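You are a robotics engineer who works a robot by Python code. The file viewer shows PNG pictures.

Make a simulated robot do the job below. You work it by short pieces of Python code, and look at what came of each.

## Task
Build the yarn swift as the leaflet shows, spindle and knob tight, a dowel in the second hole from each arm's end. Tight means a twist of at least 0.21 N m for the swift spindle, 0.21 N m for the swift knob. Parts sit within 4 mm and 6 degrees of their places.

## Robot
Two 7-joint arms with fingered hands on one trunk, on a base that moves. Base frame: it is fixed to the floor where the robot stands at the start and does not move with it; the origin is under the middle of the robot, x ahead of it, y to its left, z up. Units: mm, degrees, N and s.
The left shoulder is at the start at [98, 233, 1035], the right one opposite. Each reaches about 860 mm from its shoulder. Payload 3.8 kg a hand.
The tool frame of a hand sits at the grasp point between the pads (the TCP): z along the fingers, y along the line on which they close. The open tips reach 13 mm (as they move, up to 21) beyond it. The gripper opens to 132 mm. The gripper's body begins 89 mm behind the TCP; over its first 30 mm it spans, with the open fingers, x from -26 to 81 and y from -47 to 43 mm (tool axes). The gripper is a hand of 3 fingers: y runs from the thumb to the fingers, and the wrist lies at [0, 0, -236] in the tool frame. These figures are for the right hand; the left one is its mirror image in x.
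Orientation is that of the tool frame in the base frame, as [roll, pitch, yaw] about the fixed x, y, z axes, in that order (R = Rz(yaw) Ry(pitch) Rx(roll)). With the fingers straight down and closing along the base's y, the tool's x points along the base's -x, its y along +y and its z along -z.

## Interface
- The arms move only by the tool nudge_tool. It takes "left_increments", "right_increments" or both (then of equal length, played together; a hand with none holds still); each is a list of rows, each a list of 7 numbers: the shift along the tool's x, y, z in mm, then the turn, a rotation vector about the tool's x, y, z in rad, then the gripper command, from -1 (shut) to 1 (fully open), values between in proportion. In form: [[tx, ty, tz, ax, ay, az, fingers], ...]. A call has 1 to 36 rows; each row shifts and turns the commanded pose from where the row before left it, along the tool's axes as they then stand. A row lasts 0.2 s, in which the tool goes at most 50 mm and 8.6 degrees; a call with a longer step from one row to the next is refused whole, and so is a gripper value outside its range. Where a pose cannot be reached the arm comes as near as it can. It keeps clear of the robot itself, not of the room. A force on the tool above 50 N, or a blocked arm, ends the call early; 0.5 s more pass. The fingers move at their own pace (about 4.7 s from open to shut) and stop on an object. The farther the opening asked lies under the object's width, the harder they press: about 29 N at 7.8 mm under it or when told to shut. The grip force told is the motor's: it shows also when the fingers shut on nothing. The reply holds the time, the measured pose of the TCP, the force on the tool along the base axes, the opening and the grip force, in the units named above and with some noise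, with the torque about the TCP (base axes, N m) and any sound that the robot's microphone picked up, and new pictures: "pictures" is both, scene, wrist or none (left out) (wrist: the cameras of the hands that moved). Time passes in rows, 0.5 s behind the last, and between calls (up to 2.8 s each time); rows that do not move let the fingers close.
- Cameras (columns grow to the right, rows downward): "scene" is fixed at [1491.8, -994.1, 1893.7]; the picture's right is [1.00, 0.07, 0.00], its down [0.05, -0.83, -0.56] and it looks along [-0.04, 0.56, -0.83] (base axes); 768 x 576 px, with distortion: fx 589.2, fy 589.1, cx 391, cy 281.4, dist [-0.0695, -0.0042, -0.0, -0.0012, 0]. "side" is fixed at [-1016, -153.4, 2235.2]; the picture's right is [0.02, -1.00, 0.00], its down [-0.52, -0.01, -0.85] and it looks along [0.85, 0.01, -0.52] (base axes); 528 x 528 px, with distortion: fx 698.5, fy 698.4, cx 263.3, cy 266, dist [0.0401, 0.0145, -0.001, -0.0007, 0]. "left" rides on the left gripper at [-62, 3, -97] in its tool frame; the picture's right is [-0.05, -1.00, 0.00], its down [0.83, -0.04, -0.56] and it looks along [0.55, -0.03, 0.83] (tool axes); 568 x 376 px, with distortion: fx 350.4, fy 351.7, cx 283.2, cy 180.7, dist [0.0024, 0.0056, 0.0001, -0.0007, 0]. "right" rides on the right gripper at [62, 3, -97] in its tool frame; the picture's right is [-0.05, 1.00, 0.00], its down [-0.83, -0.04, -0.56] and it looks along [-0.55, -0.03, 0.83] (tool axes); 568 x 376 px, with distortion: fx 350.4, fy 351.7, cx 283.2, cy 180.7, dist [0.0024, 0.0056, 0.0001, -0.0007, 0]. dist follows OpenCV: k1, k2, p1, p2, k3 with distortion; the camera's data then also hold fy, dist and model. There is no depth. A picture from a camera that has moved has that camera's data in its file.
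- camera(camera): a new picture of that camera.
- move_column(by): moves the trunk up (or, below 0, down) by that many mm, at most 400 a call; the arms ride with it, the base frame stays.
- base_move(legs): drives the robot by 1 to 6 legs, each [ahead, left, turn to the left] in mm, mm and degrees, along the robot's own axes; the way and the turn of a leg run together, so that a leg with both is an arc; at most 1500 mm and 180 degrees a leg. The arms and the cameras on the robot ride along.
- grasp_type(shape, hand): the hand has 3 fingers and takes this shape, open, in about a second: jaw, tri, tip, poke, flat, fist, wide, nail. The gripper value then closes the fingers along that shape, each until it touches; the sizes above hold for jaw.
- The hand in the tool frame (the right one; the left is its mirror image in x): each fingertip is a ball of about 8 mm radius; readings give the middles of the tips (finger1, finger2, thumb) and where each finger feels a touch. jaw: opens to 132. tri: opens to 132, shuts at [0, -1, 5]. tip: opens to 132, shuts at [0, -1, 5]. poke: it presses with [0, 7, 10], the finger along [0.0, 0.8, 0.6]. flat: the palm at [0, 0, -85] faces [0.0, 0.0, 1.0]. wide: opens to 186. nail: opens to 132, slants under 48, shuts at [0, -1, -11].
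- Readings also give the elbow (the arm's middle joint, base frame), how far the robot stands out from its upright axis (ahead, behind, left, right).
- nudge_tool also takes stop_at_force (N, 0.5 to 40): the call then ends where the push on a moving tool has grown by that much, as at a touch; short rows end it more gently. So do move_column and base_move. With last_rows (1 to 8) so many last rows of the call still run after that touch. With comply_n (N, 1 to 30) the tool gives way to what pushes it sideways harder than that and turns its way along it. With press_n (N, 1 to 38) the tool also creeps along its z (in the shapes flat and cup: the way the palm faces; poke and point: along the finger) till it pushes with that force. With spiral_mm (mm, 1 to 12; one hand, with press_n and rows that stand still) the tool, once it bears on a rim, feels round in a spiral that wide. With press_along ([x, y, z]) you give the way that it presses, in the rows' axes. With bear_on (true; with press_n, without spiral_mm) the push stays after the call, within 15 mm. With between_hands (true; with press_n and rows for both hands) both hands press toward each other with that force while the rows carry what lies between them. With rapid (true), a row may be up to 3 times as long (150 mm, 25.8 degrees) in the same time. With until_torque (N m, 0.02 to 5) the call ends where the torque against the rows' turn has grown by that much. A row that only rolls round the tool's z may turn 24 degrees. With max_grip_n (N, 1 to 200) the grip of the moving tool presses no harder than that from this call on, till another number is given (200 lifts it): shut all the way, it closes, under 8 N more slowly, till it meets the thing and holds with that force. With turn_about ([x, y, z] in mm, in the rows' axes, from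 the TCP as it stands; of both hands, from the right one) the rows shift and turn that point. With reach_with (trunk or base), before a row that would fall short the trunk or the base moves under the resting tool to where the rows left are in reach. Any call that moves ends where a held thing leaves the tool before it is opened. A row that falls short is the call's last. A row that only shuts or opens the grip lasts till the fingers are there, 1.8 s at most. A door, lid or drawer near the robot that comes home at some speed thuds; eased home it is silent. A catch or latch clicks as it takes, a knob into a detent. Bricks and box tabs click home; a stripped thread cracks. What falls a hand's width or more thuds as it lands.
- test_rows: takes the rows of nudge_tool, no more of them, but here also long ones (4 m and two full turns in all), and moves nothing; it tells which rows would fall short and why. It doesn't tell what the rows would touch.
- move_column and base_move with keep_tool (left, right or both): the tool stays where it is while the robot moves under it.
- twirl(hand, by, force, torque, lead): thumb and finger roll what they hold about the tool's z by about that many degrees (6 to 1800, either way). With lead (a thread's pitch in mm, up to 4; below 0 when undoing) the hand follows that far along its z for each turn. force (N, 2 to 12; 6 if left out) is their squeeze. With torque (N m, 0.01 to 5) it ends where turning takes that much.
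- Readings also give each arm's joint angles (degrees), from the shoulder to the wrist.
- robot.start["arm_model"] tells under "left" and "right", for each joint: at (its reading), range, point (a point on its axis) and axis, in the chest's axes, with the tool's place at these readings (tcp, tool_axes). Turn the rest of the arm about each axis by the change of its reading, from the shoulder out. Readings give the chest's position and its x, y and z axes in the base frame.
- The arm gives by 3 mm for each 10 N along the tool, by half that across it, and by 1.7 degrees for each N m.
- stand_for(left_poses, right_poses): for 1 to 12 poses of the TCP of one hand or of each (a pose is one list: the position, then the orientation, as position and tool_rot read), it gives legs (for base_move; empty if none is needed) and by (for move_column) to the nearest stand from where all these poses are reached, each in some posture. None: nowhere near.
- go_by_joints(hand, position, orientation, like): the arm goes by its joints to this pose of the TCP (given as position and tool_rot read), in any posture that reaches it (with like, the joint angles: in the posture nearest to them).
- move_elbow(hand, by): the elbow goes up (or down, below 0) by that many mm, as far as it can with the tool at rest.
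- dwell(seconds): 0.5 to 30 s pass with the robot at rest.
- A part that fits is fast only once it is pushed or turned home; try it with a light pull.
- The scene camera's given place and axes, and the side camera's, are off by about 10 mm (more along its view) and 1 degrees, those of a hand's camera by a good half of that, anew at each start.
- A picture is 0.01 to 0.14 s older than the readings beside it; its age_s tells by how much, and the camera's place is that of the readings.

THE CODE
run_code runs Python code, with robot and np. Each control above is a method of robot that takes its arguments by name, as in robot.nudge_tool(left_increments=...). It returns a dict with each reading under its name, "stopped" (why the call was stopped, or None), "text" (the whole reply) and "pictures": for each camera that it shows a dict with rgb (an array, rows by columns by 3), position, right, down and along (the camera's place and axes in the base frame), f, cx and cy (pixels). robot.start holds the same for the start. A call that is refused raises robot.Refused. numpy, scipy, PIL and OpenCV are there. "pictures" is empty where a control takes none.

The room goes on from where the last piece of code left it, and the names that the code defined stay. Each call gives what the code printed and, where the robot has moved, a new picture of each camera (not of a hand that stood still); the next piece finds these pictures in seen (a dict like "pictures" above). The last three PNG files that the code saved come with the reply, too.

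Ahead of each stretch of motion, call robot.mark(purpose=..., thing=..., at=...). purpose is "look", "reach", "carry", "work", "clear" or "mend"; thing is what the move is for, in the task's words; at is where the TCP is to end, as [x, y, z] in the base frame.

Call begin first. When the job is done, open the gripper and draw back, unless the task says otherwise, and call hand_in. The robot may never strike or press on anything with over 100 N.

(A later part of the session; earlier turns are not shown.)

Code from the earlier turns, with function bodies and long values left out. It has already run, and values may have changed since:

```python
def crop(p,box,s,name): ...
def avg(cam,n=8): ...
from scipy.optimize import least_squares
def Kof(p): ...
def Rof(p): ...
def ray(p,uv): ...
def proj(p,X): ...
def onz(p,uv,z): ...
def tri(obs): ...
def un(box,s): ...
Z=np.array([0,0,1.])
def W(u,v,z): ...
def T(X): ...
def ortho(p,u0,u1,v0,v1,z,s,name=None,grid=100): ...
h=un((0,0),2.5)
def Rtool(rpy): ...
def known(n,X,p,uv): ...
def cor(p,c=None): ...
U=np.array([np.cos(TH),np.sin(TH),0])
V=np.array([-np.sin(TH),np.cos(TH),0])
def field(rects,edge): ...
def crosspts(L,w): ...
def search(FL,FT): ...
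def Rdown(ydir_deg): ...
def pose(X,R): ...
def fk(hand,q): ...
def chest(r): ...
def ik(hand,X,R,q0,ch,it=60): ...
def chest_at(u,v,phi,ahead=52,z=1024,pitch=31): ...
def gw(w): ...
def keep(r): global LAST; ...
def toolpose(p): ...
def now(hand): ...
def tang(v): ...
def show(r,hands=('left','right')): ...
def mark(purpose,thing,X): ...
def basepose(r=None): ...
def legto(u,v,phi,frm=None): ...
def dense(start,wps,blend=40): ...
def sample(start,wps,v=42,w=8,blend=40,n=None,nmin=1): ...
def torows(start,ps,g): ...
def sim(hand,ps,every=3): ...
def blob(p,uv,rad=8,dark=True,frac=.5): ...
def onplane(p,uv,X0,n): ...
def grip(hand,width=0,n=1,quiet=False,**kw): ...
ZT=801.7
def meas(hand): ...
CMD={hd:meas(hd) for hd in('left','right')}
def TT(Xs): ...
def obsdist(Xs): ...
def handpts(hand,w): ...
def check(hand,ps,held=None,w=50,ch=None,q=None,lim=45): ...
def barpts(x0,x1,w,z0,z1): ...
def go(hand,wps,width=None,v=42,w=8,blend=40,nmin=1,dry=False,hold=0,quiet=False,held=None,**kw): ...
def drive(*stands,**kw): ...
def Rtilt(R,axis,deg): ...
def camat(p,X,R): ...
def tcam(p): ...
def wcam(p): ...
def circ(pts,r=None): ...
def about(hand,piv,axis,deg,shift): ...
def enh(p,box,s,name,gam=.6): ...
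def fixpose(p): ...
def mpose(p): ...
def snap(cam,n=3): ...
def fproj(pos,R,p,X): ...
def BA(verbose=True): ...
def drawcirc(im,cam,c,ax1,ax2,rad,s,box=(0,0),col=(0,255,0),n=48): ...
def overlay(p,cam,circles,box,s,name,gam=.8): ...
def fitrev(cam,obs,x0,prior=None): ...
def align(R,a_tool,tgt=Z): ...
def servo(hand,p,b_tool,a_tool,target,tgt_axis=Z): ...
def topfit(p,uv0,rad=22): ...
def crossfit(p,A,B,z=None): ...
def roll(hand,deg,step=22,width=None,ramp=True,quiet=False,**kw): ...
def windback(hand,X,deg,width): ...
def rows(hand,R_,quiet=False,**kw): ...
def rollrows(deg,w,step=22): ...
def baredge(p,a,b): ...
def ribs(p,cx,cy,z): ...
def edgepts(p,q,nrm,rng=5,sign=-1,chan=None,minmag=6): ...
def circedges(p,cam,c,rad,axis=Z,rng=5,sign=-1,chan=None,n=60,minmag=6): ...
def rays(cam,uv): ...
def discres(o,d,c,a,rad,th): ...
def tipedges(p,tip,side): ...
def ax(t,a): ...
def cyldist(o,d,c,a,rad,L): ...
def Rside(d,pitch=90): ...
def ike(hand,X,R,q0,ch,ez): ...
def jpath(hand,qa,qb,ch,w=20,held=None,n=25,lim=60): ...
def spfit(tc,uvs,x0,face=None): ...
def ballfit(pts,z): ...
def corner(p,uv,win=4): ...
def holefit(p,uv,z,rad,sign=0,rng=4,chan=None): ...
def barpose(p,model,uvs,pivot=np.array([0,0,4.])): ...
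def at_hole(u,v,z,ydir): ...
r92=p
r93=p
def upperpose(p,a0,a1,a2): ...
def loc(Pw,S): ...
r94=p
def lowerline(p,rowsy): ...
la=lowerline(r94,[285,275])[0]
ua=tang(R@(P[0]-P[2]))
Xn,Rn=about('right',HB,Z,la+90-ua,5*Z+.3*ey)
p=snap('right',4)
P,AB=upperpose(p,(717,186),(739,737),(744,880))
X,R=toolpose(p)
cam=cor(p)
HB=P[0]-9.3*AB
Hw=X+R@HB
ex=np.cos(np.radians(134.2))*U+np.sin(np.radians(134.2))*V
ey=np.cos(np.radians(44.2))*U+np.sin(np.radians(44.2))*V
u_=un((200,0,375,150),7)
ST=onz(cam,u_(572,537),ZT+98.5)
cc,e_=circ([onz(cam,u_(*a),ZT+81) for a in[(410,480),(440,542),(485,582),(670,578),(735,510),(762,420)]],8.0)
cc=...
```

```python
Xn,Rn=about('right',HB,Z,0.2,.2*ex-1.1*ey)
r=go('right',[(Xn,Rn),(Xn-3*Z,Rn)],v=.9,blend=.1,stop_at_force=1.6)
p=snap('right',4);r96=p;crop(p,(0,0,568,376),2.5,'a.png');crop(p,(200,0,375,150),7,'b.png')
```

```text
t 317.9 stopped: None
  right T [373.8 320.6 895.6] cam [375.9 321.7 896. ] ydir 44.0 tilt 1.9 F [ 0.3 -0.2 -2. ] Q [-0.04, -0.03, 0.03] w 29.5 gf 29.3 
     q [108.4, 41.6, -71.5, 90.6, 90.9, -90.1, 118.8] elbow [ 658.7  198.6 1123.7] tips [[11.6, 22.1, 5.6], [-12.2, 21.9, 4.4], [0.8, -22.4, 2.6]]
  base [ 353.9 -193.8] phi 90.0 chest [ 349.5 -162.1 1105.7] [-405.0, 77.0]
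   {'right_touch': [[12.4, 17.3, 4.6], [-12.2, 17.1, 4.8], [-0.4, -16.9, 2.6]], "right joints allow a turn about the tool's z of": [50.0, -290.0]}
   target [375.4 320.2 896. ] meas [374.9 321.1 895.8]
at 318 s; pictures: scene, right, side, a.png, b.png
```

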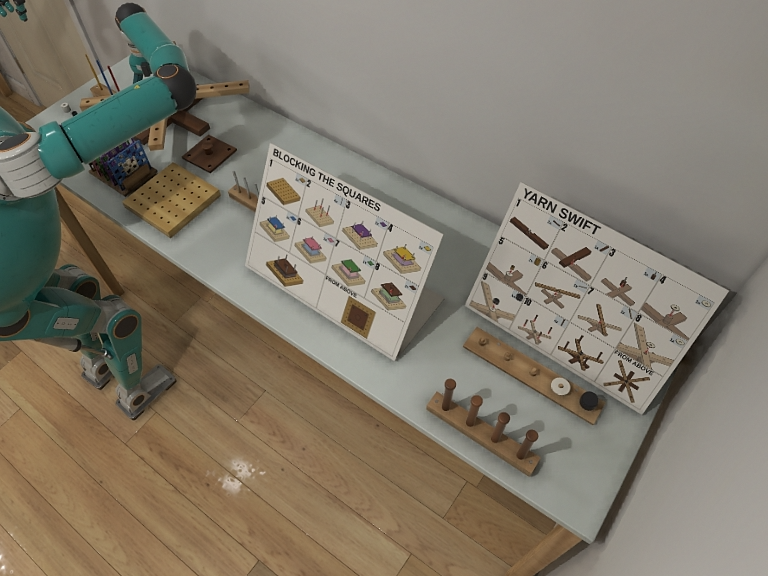

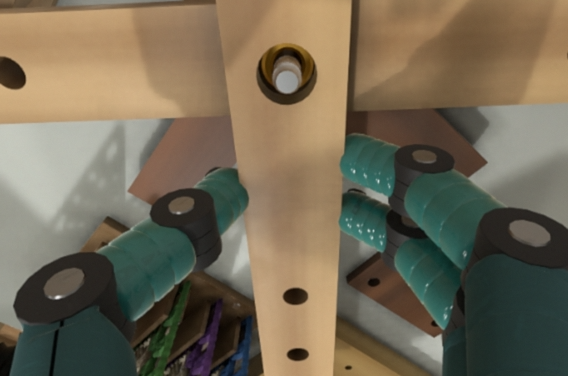

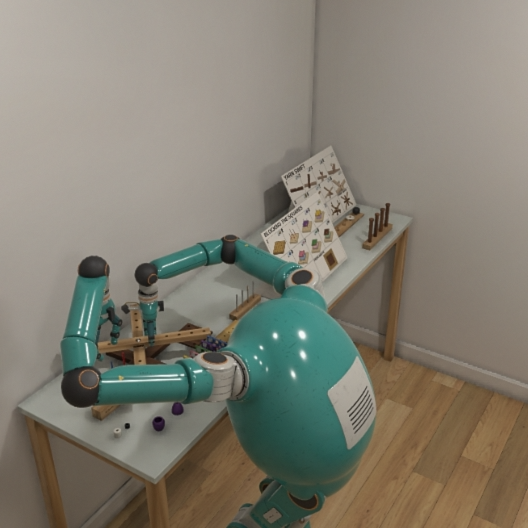

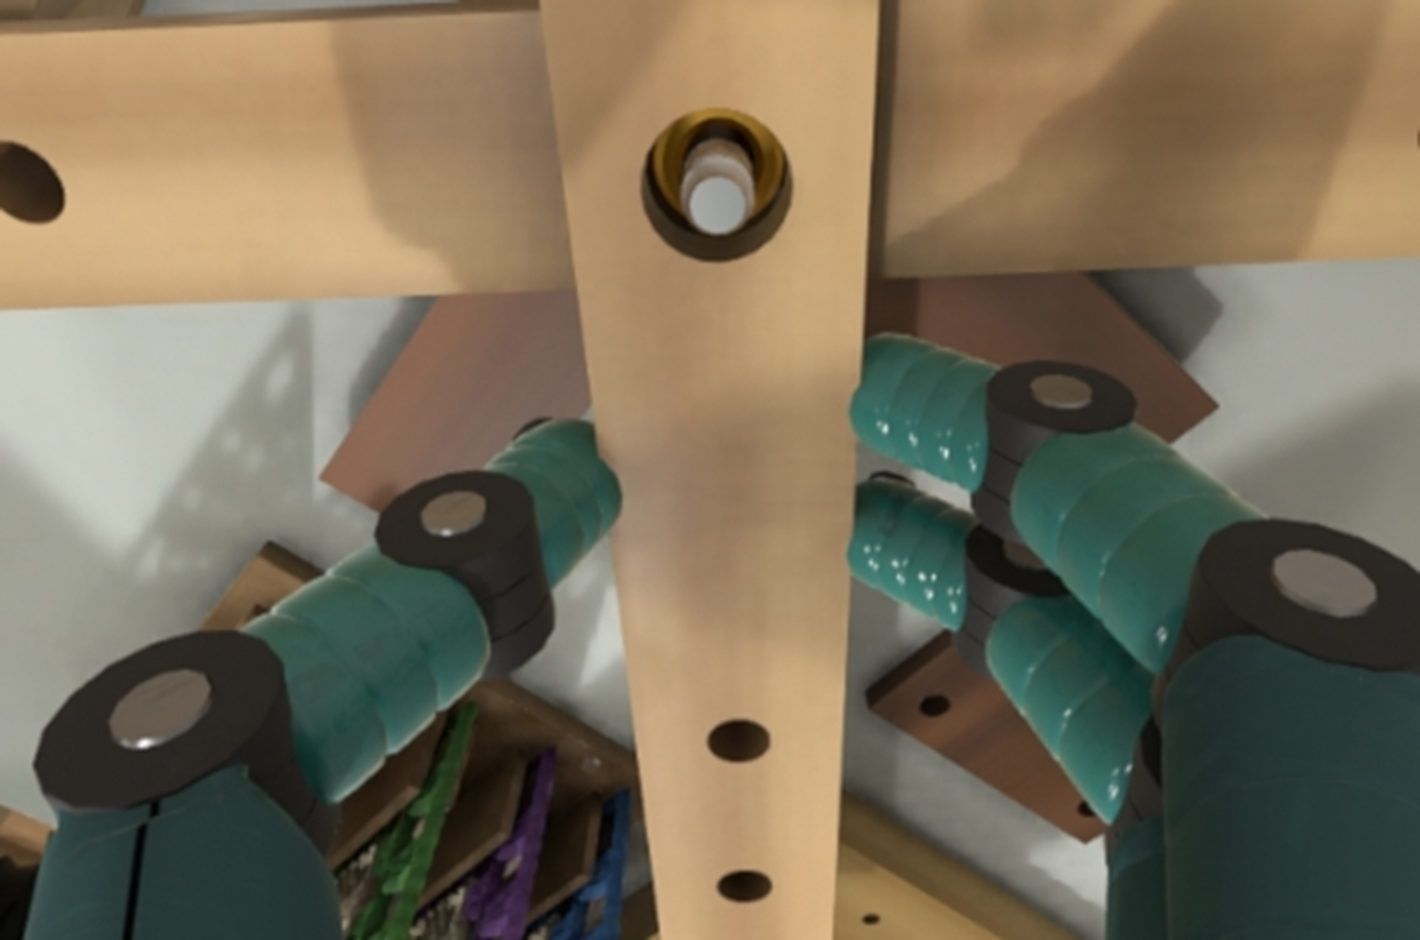

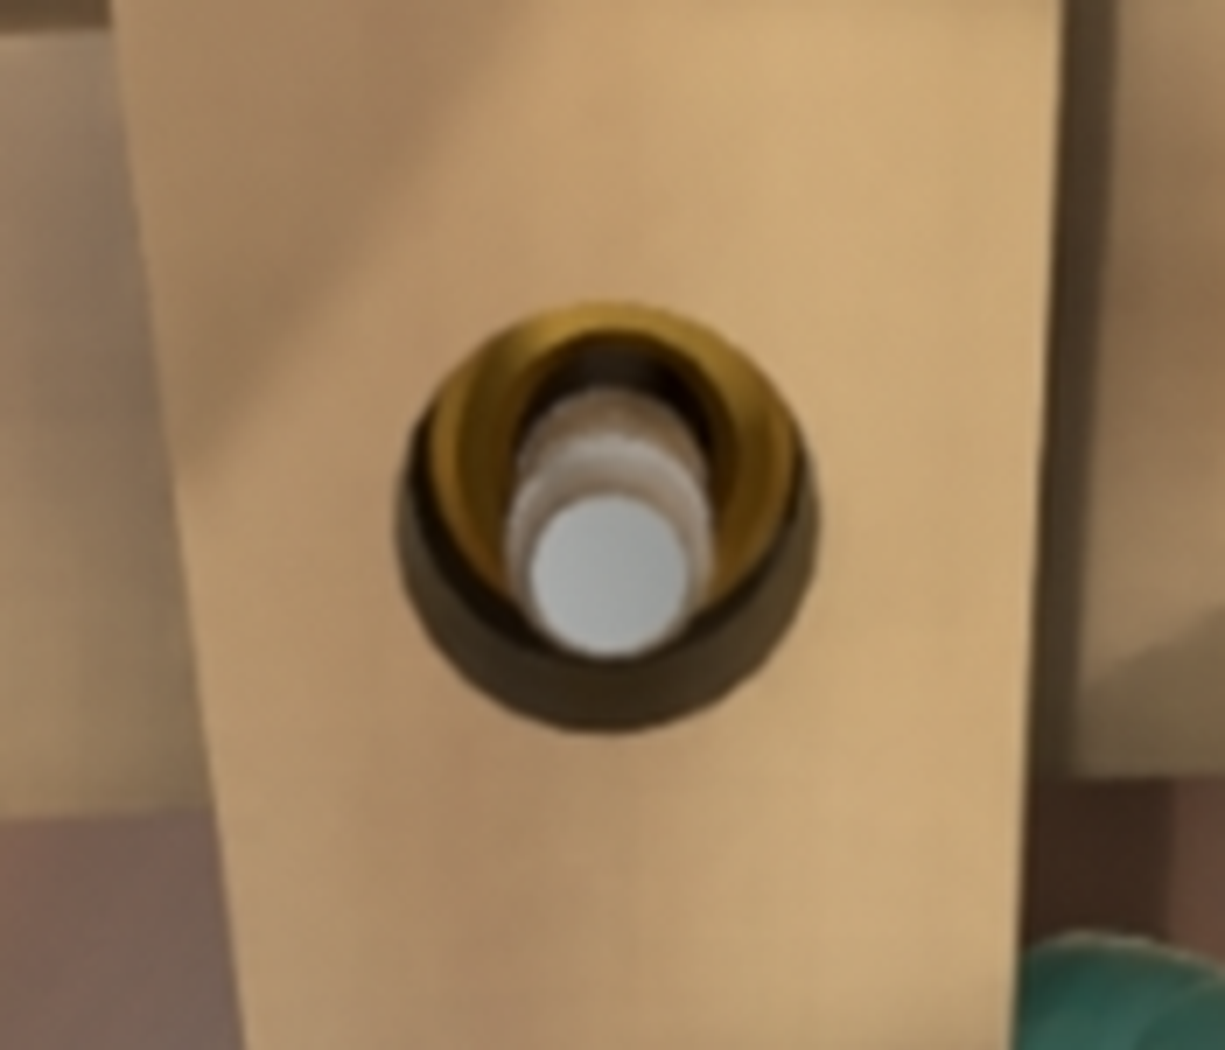

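```python
P,AB=upperpose(p,(717,185),(739,740),(744,886));X,R=toolpose(p);cam=cor(p);HB=P[0]-9.3*AB;Hw=X+R@HB
print('stud',loc(onz(cam,u_(609,576),ZT+99),Hw),[loc(onz(cam,h(*a),ZT+81.1),Hw) for a in[(565,290),(900,279),(530,10)]],TT(Hw))
Xc,Rc=CMD['right']
r=go('right',[(Xc-.5*ex-3*Z,Rc),(Xc-.5*ex-17.5*Z,Rc)],v=1.8,blend=.1,stop_at_force=3.5)
p=snap('right',4);r97=p;crop(p,(0,0,568,376),2.5,'a.png')
```

```text
[-0.2, 0.07, -0.04, 0.02, -2.26, -0.18] 0.1 8.204502143901617
stud [-0.97, 0.05] [[-16.79, -21.44], [-17.13, 23.79], [17.17, -20.85]] [[346.8 350.8  87.1]]
t 320.1 stopped: stopped in row 8 (right hand): the force on the tool changed by as much as was asked; the commanded pose now lies on the row's line, as far along as the tool got
  right T [374.6 319.5 888.3] cam [375.8 320.9 889.6] ydir 44.0 tilt 1.8 F [-0.5  0.6  1.1] Q [-0.02, 0.03, 0.01] w 29.5 gf 29.6 
     q [107.6, 41.6, -71.6, 90.9, 90.2, -89.5, 118.9] elbow [ 657.5  197.2 1118. ] tips [[11.6, 22.1, 5.6], [-12.2, 21.9, 4.4], [0.8, -22.4, 2.6]]
  base [ 354.  -193.7] phi 90.0 chest [ 349.6 -162.4 1105.7] [-404.0, 77.0]
   {'right_touch': [[11.7, 17.2, 4.7], [-11.9, 17.4, 4.8], [0.4, -16.7, 3.1]], "right joints allow a turn about the tool's z of": [50.0, -290.0], 'stopped in row 8 (right hand)': "the force on the tool changed by as much as was asked; the commanded pose now lies on the row's line, as far along as the tool got"}
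   target [375.7 319.8 878.5] meas [375.2 320.2 889. ]
at 320 s; pictures: scene, right, side, a.png
```

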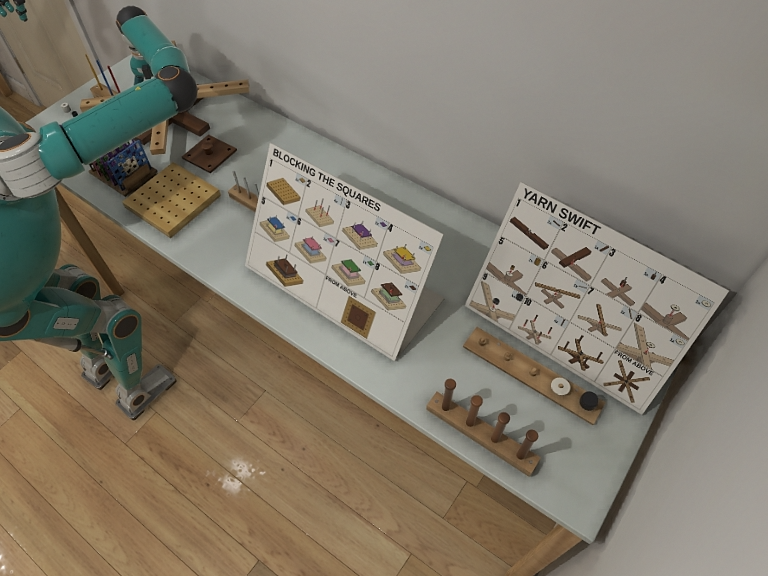

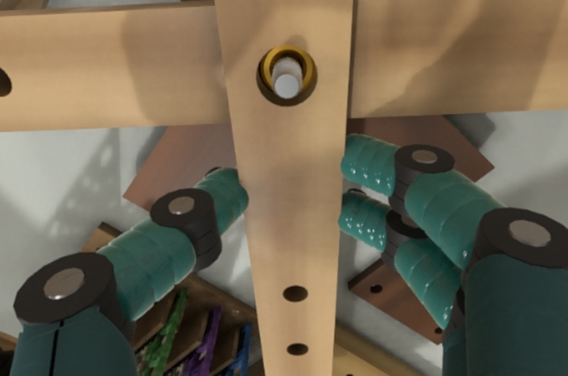

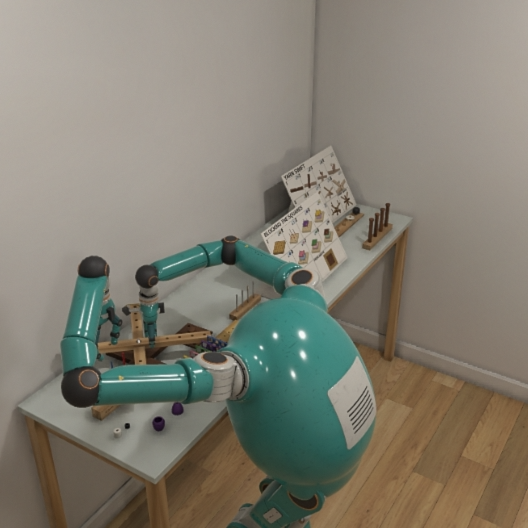

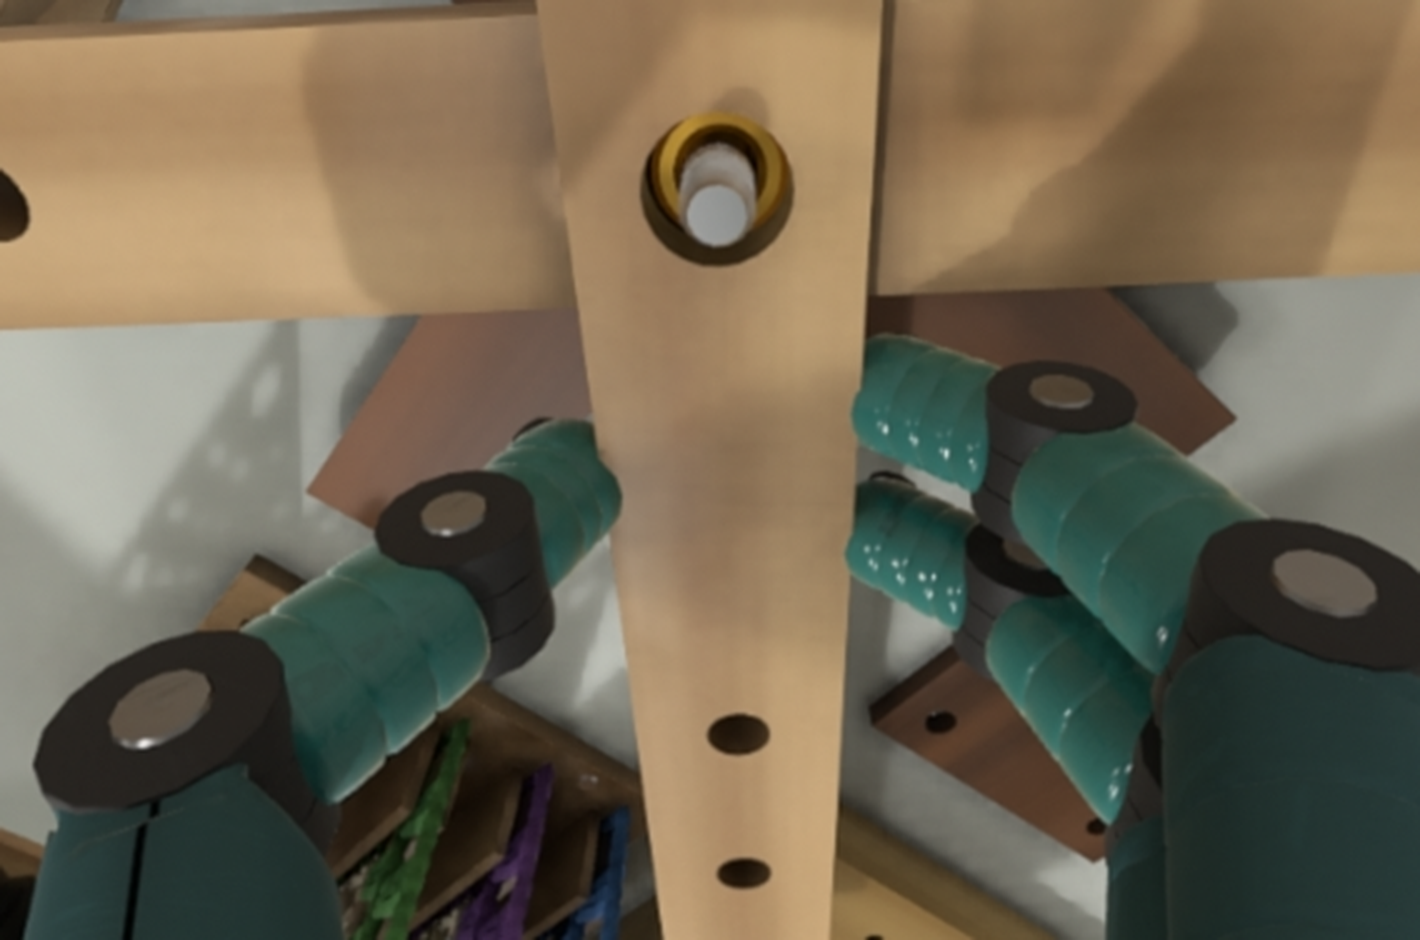

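```python
P,AB=upperpose(p,(717,189),(738,733),(743,873));X,R=toolpose(p);cam=cor(p);HB=P[0]-9.3*AB;Hw=X+R@HB
print('upper dir',tang(R@(P[0]-P[2])),'lower',lowerline(p,[330,272])[0]-1.8,'tilt',np.round([(R@AB)@ex*57.3,(R@AB)@ey*57.3],2),'ceil',TT(Hw))
print('stud',loc(onz(cam,h(717,216),ZT+99),Hw),[loc(onz(cam,h(*a),ZT+81.1),Hw) for a in[(565,309),(900,296),(530,14)]])
crop(p,(205,0,365,135),8,'b.png')
```

```text
[-0.01, 0.06, -0.07, 0.02, -0.59, -0.14] 0.13 8.402199405672619
upper dir 134.0380108875312 lower 44.32733855125583 tilt [-1.2  0.1] ceil [[346.9 350.1  81.5]]
stud [-0.34, 0.09] [[-17.01, -20.39], [-16.99, 22.59], [17.08, -19.6]]
at 320 s; pictures: b.png
```

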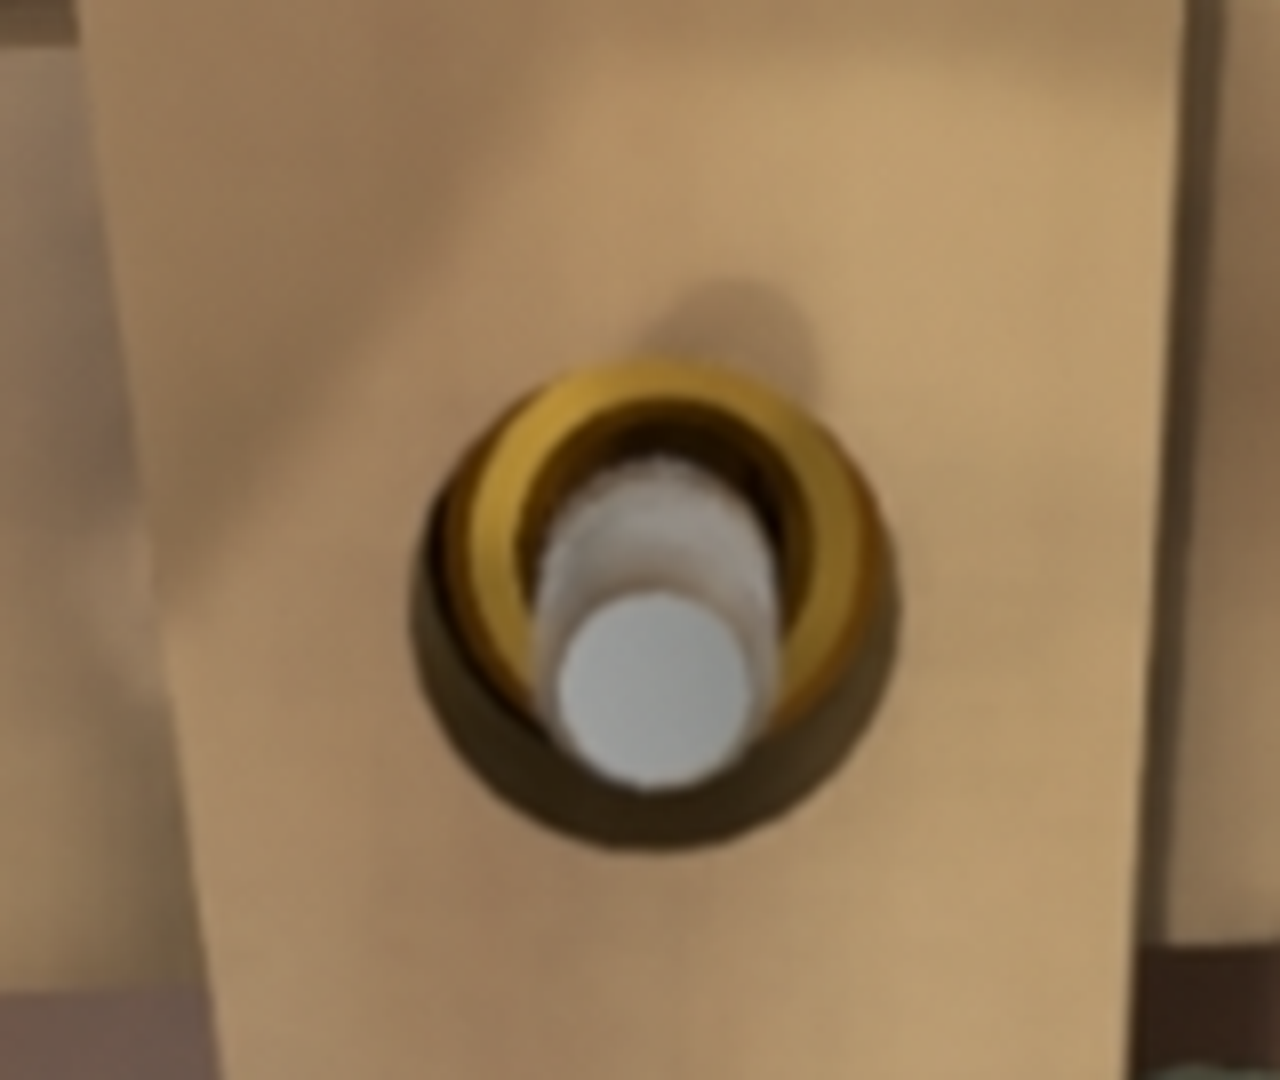

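```python
Xc,Rc=CMD['right']
r=go('right',[(Xc+1.2*Z+.15*ey,Rc),(Xc+1.2*Z+.55*ey,Rc),(Xc+.55*ey-11.5*Z,Rc)],v=1.3,blend=.05,stop_at_force=4.5)
p=snap('right',4);r98=p;crop(p,(0,0,568,376),2.5,'a.png');crop(p,(205,0,365,135),8,'b.png')
```

```text
t 322.1 stopped: stopped in row 8 (right hand): the force on the tool changed by as much as was asked; the commanded pose now lies on the row's line, as far along as the tool got
  right T [374.6 319.6 888.7] cam [375.8 320.1 888.1] ydir 44.1 tilt 2.2 F [0.3 0.4 1.6] Q [-0.01, 0.04, 0.01] w 29.6 gf 29.3 
     q [107.4, 41.6, -71.5, 91.1, 90.1, -89.3, 118.9] elbow [ 658.2  197.8 1117.3] tips [[11.6, 22.1, 5.6], [-12.2, 21.9, 4.4], [0.8, -22.4, 2.6]]
  base [ 354.  -193.7] phi 90.0 chest [ 349.6 -162.4 1105.7] [-404.0, 77.0]
   {'right_touch': [[12.4, 17.0, 4.7], [-11.4, 17.6, 5.4], [0.0, -16.8, 4.0]], "right joints allow a turn about the tool's z of": [50.0, -290.0], 'stopped in row 8 (right hand)': "the force on the tool changed by as much as was asked; the commanded pose now lies on the row's line, as far along as the tool got"}
   target [375.6 320.6 877.5] meas [375.2 319.9 888.4]
at 322 s; pictures: scene, side, a.png, b.png
```

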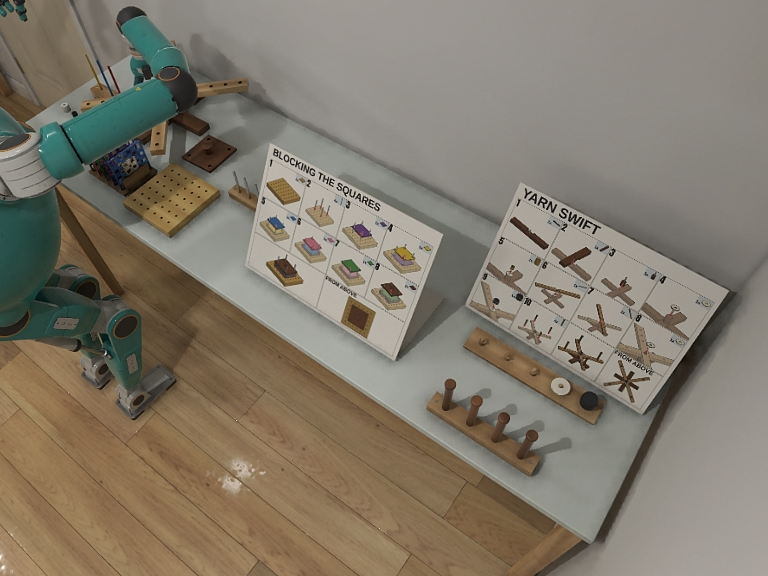

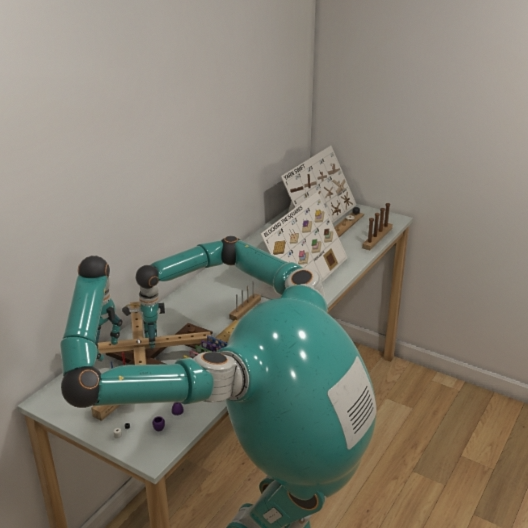

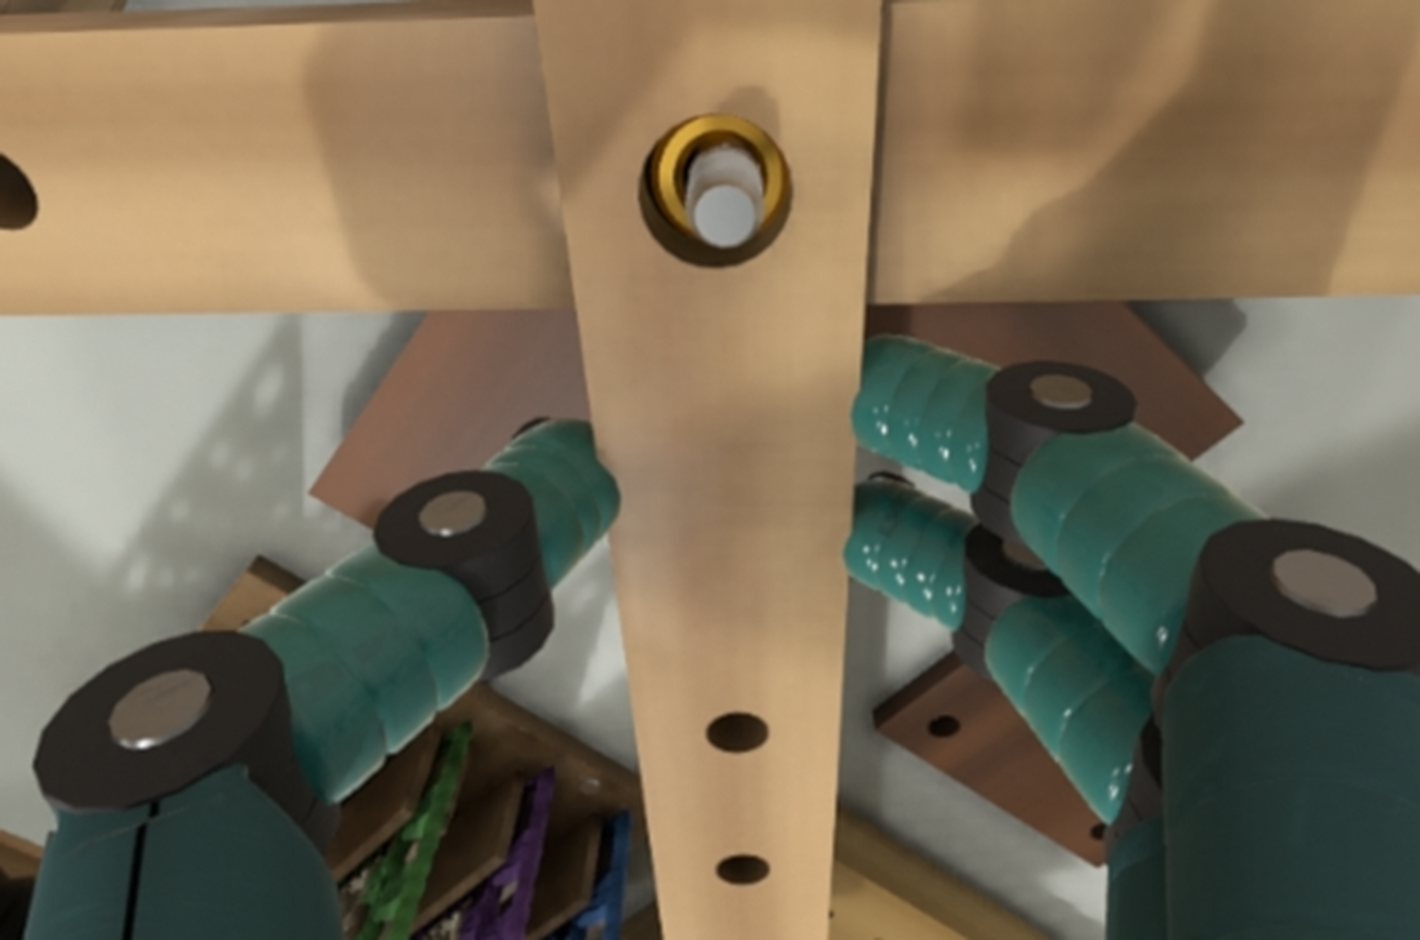

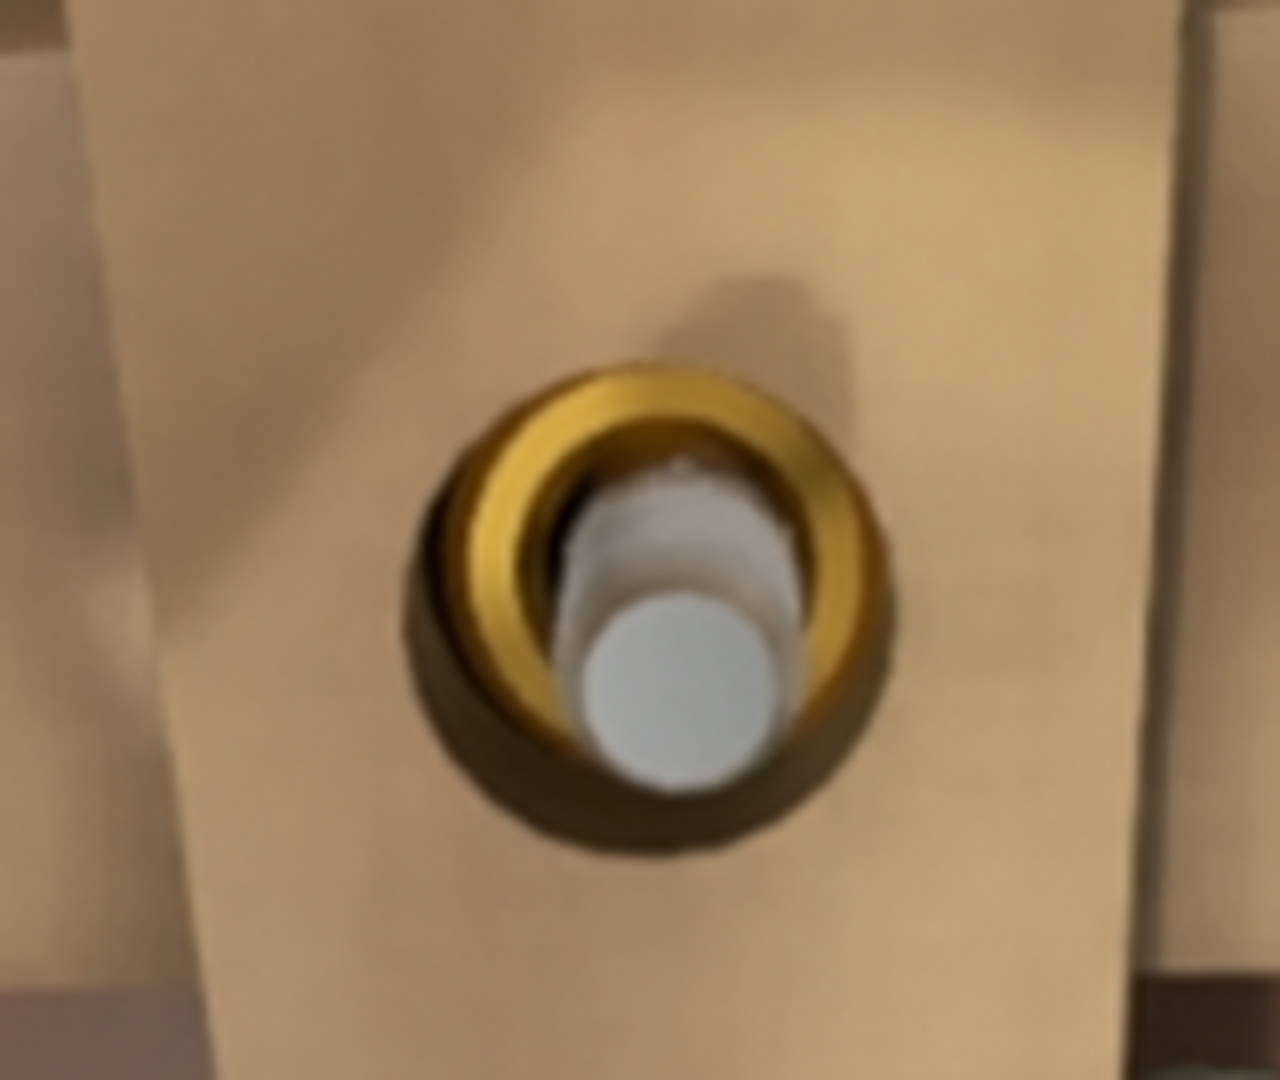

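```python
Xc,Rc=CMD['right']
r=go('right',[(Xc+2.2*Z+.3*ey,Rc),(Xc+2.0*Z+1.1*ey,Rc)],v=1.3,blend=.05,hold=1)
p=snap('right',4);r99=p;crop(p,(0,0,568,376),2.5,'a.png');crop(p,(205,0,365,135),8,'b.png')
```

```text
t 323.5 stopped: None
  right T [375.9 320.5 888.7] cam [377.  320.4 889.2] ydir 44.1 tilt 2.0 F [ 0.3 -0.4 -1. ] Q [-0.02, -0.01, 0.0] w 29.6 gf 29.1 
     q [107.4, 41.7, -71.5, 91.0, 90.1, -89.5, 118.6] elbow [ 658.2  197.8 1117.3] tips [[11.6, 22.1, 5.6], [-12.2, 21.9, 4.4], [-0.2, -21.7, 4.1]]
  base [ 354.  -193.7] phi 90.0 chest [ 349.6 -162.3 1105.7] [-404.0, 77.0]
   {'right_touch': [[12.0, 16.9, 4.8], [-11.8, 17.5, 5.4], [0.1, -16.9, 4.7]], "right joints allow a turn about the tool's z of": [50.0, -290.0]}
   target [376.  320.6 890.4] meas [376.4 320.5 889. ]
at 324 s; pictures: scene, side, a.png, b.png
```

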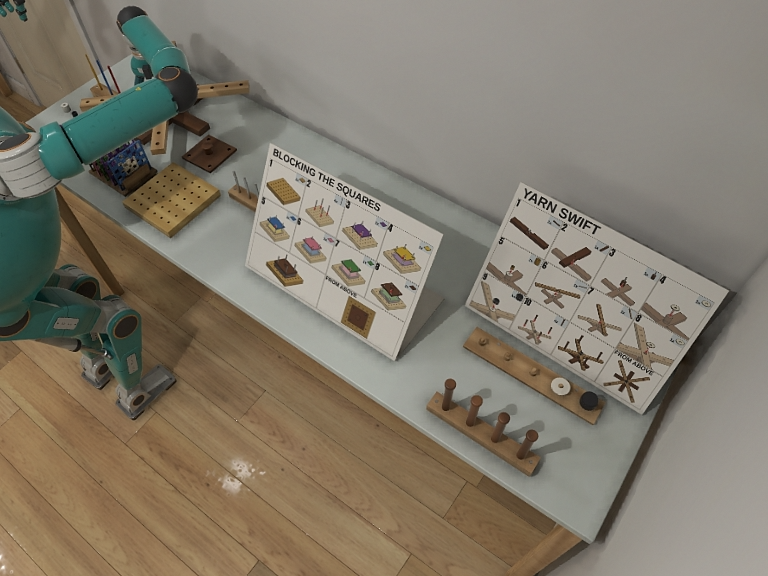

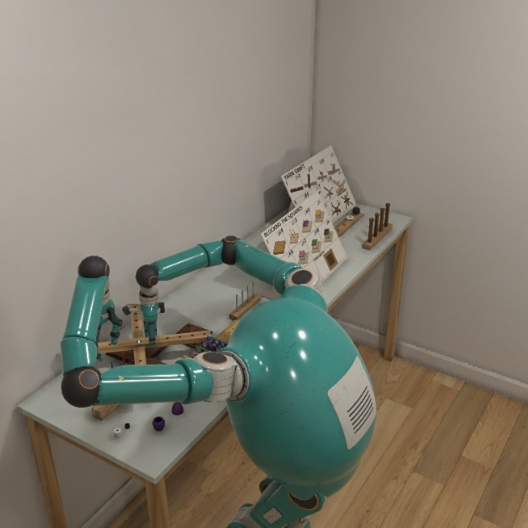

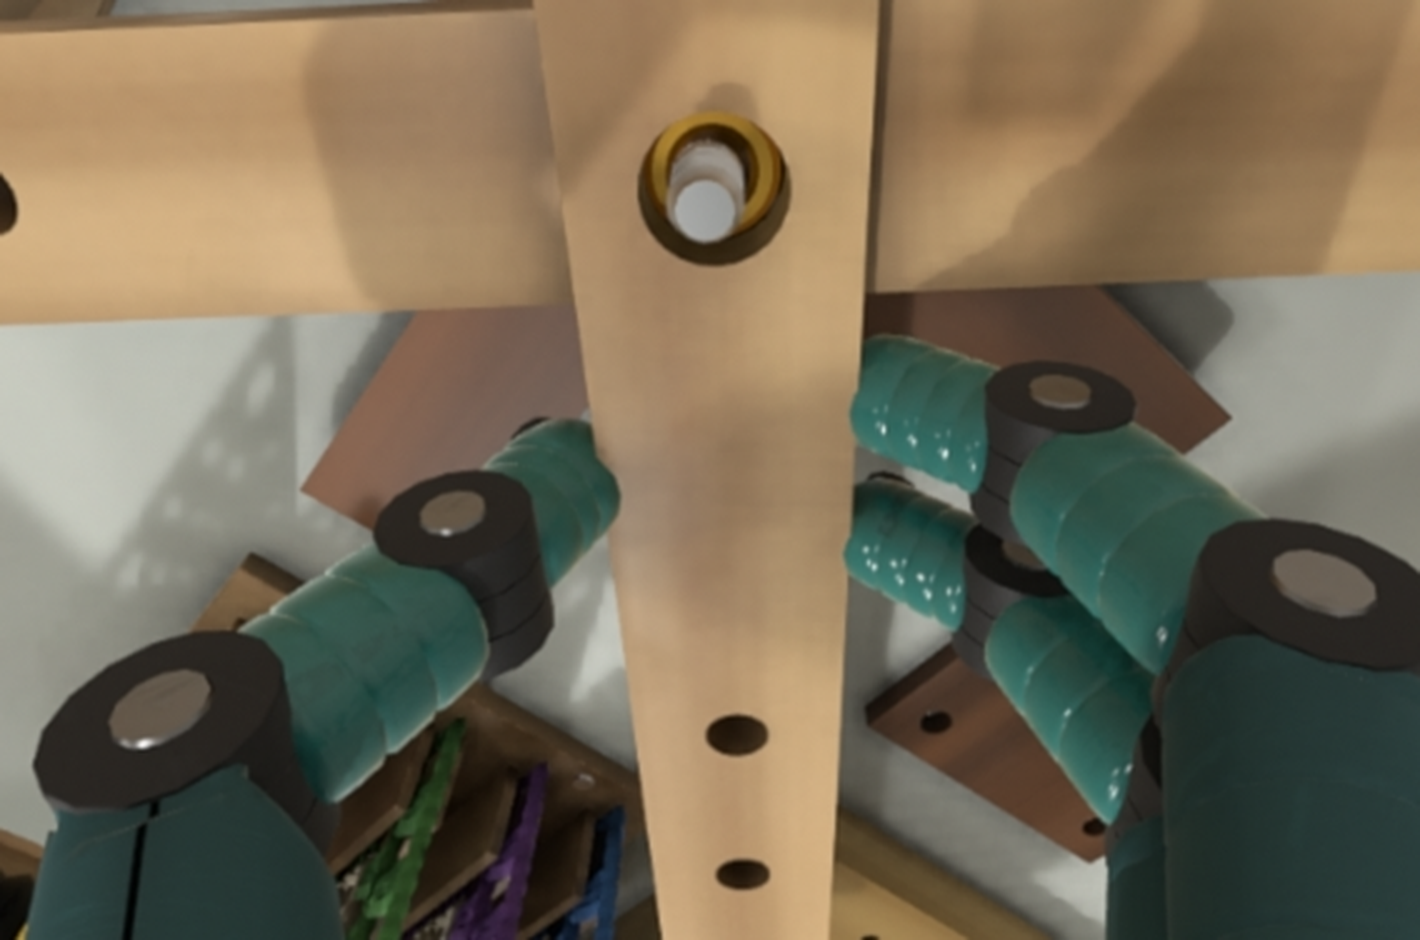

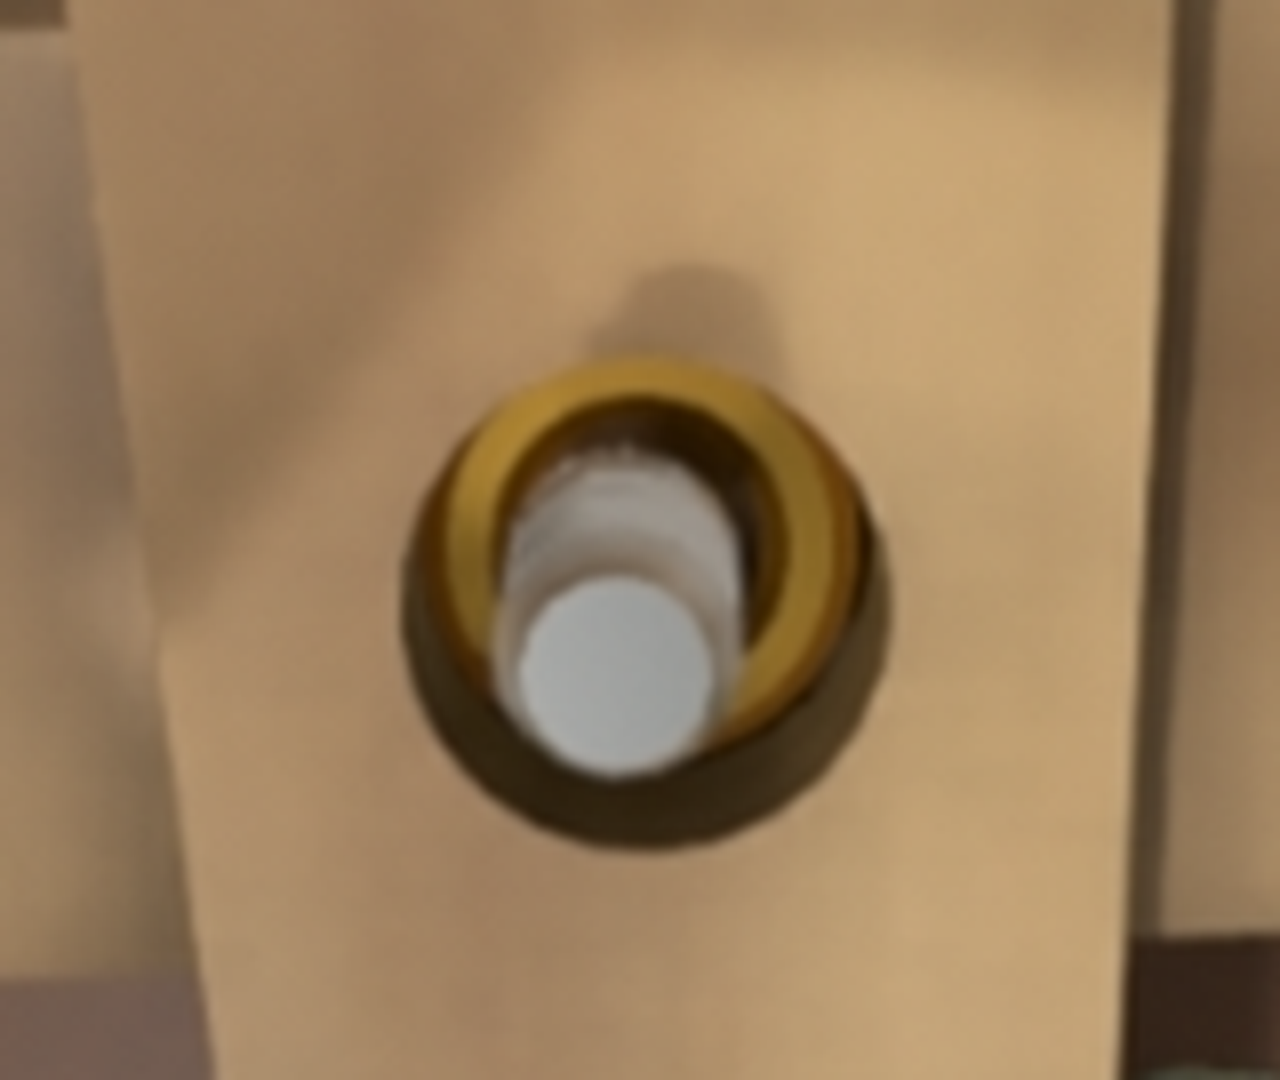

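```python
P,AB=upperpose(p,(714,188),(737,734),(742,874));X,R=toolpose(p);cam=cor(p);HB=P[0]-9.3*AB;Hw=X+R@HB
print('left hole edge',loc(onz(cam,h(17,208),ZT+81.1),Hw),TT(Hw))
Xc,Rc=CMD['right']
r=go('right',[(Xc-11.5*Z,Rc)],v=1.4,stop_at_force=4.5)
p=snap('right',4);r100=p;crop(p,(0,0,568,376),2.5,'a.png');crop(p,(205,0,365,135),8,'b.png')
```

```text
[-0.1, -0.23, -0.07, -0.07, -0.69, -0.21] 0.11 8.315516420382828
left hole edge [-1.47, -85.33] [[347.9 350.   81.5]]
t 325.7 stopped: None
  right T [376.  320.5 880.1] cam [375.7 320.8 880.4] ydir 44.1 tilt 2.1 F [ 1.  -1.4  2.3] Q [0.05, 0.01, -0.02] w 29.3 gf 29.0 
     q [106.6, 41.3, -71.8, 90.9, 89.2, -88.7, 118.6] elbow [ 656.2  200.6 1109.2] tips [[11.6, 22.1, 5.6], [-12.2, 21.9, 4.4], [-0.2, -21.7, 4.1]]
  base [ 354.  -193.7] phi 90.0 chest [ 349.7 -162.7 1105.8] [-404.0, 77.0]
   {'right_touch': [[11.9, 17.6, 4.8], [-12.1, 17.6, 5.3], [-0.4, -17.6, 5.0]], "right joints allow a turn about the tool's z of": [50.0, -290.0]}
   target [376.  320.6 878.9] meas [375.9 320.6 880.3]
at 327 s; pictures: scene, right, side, a.png, b.png
```

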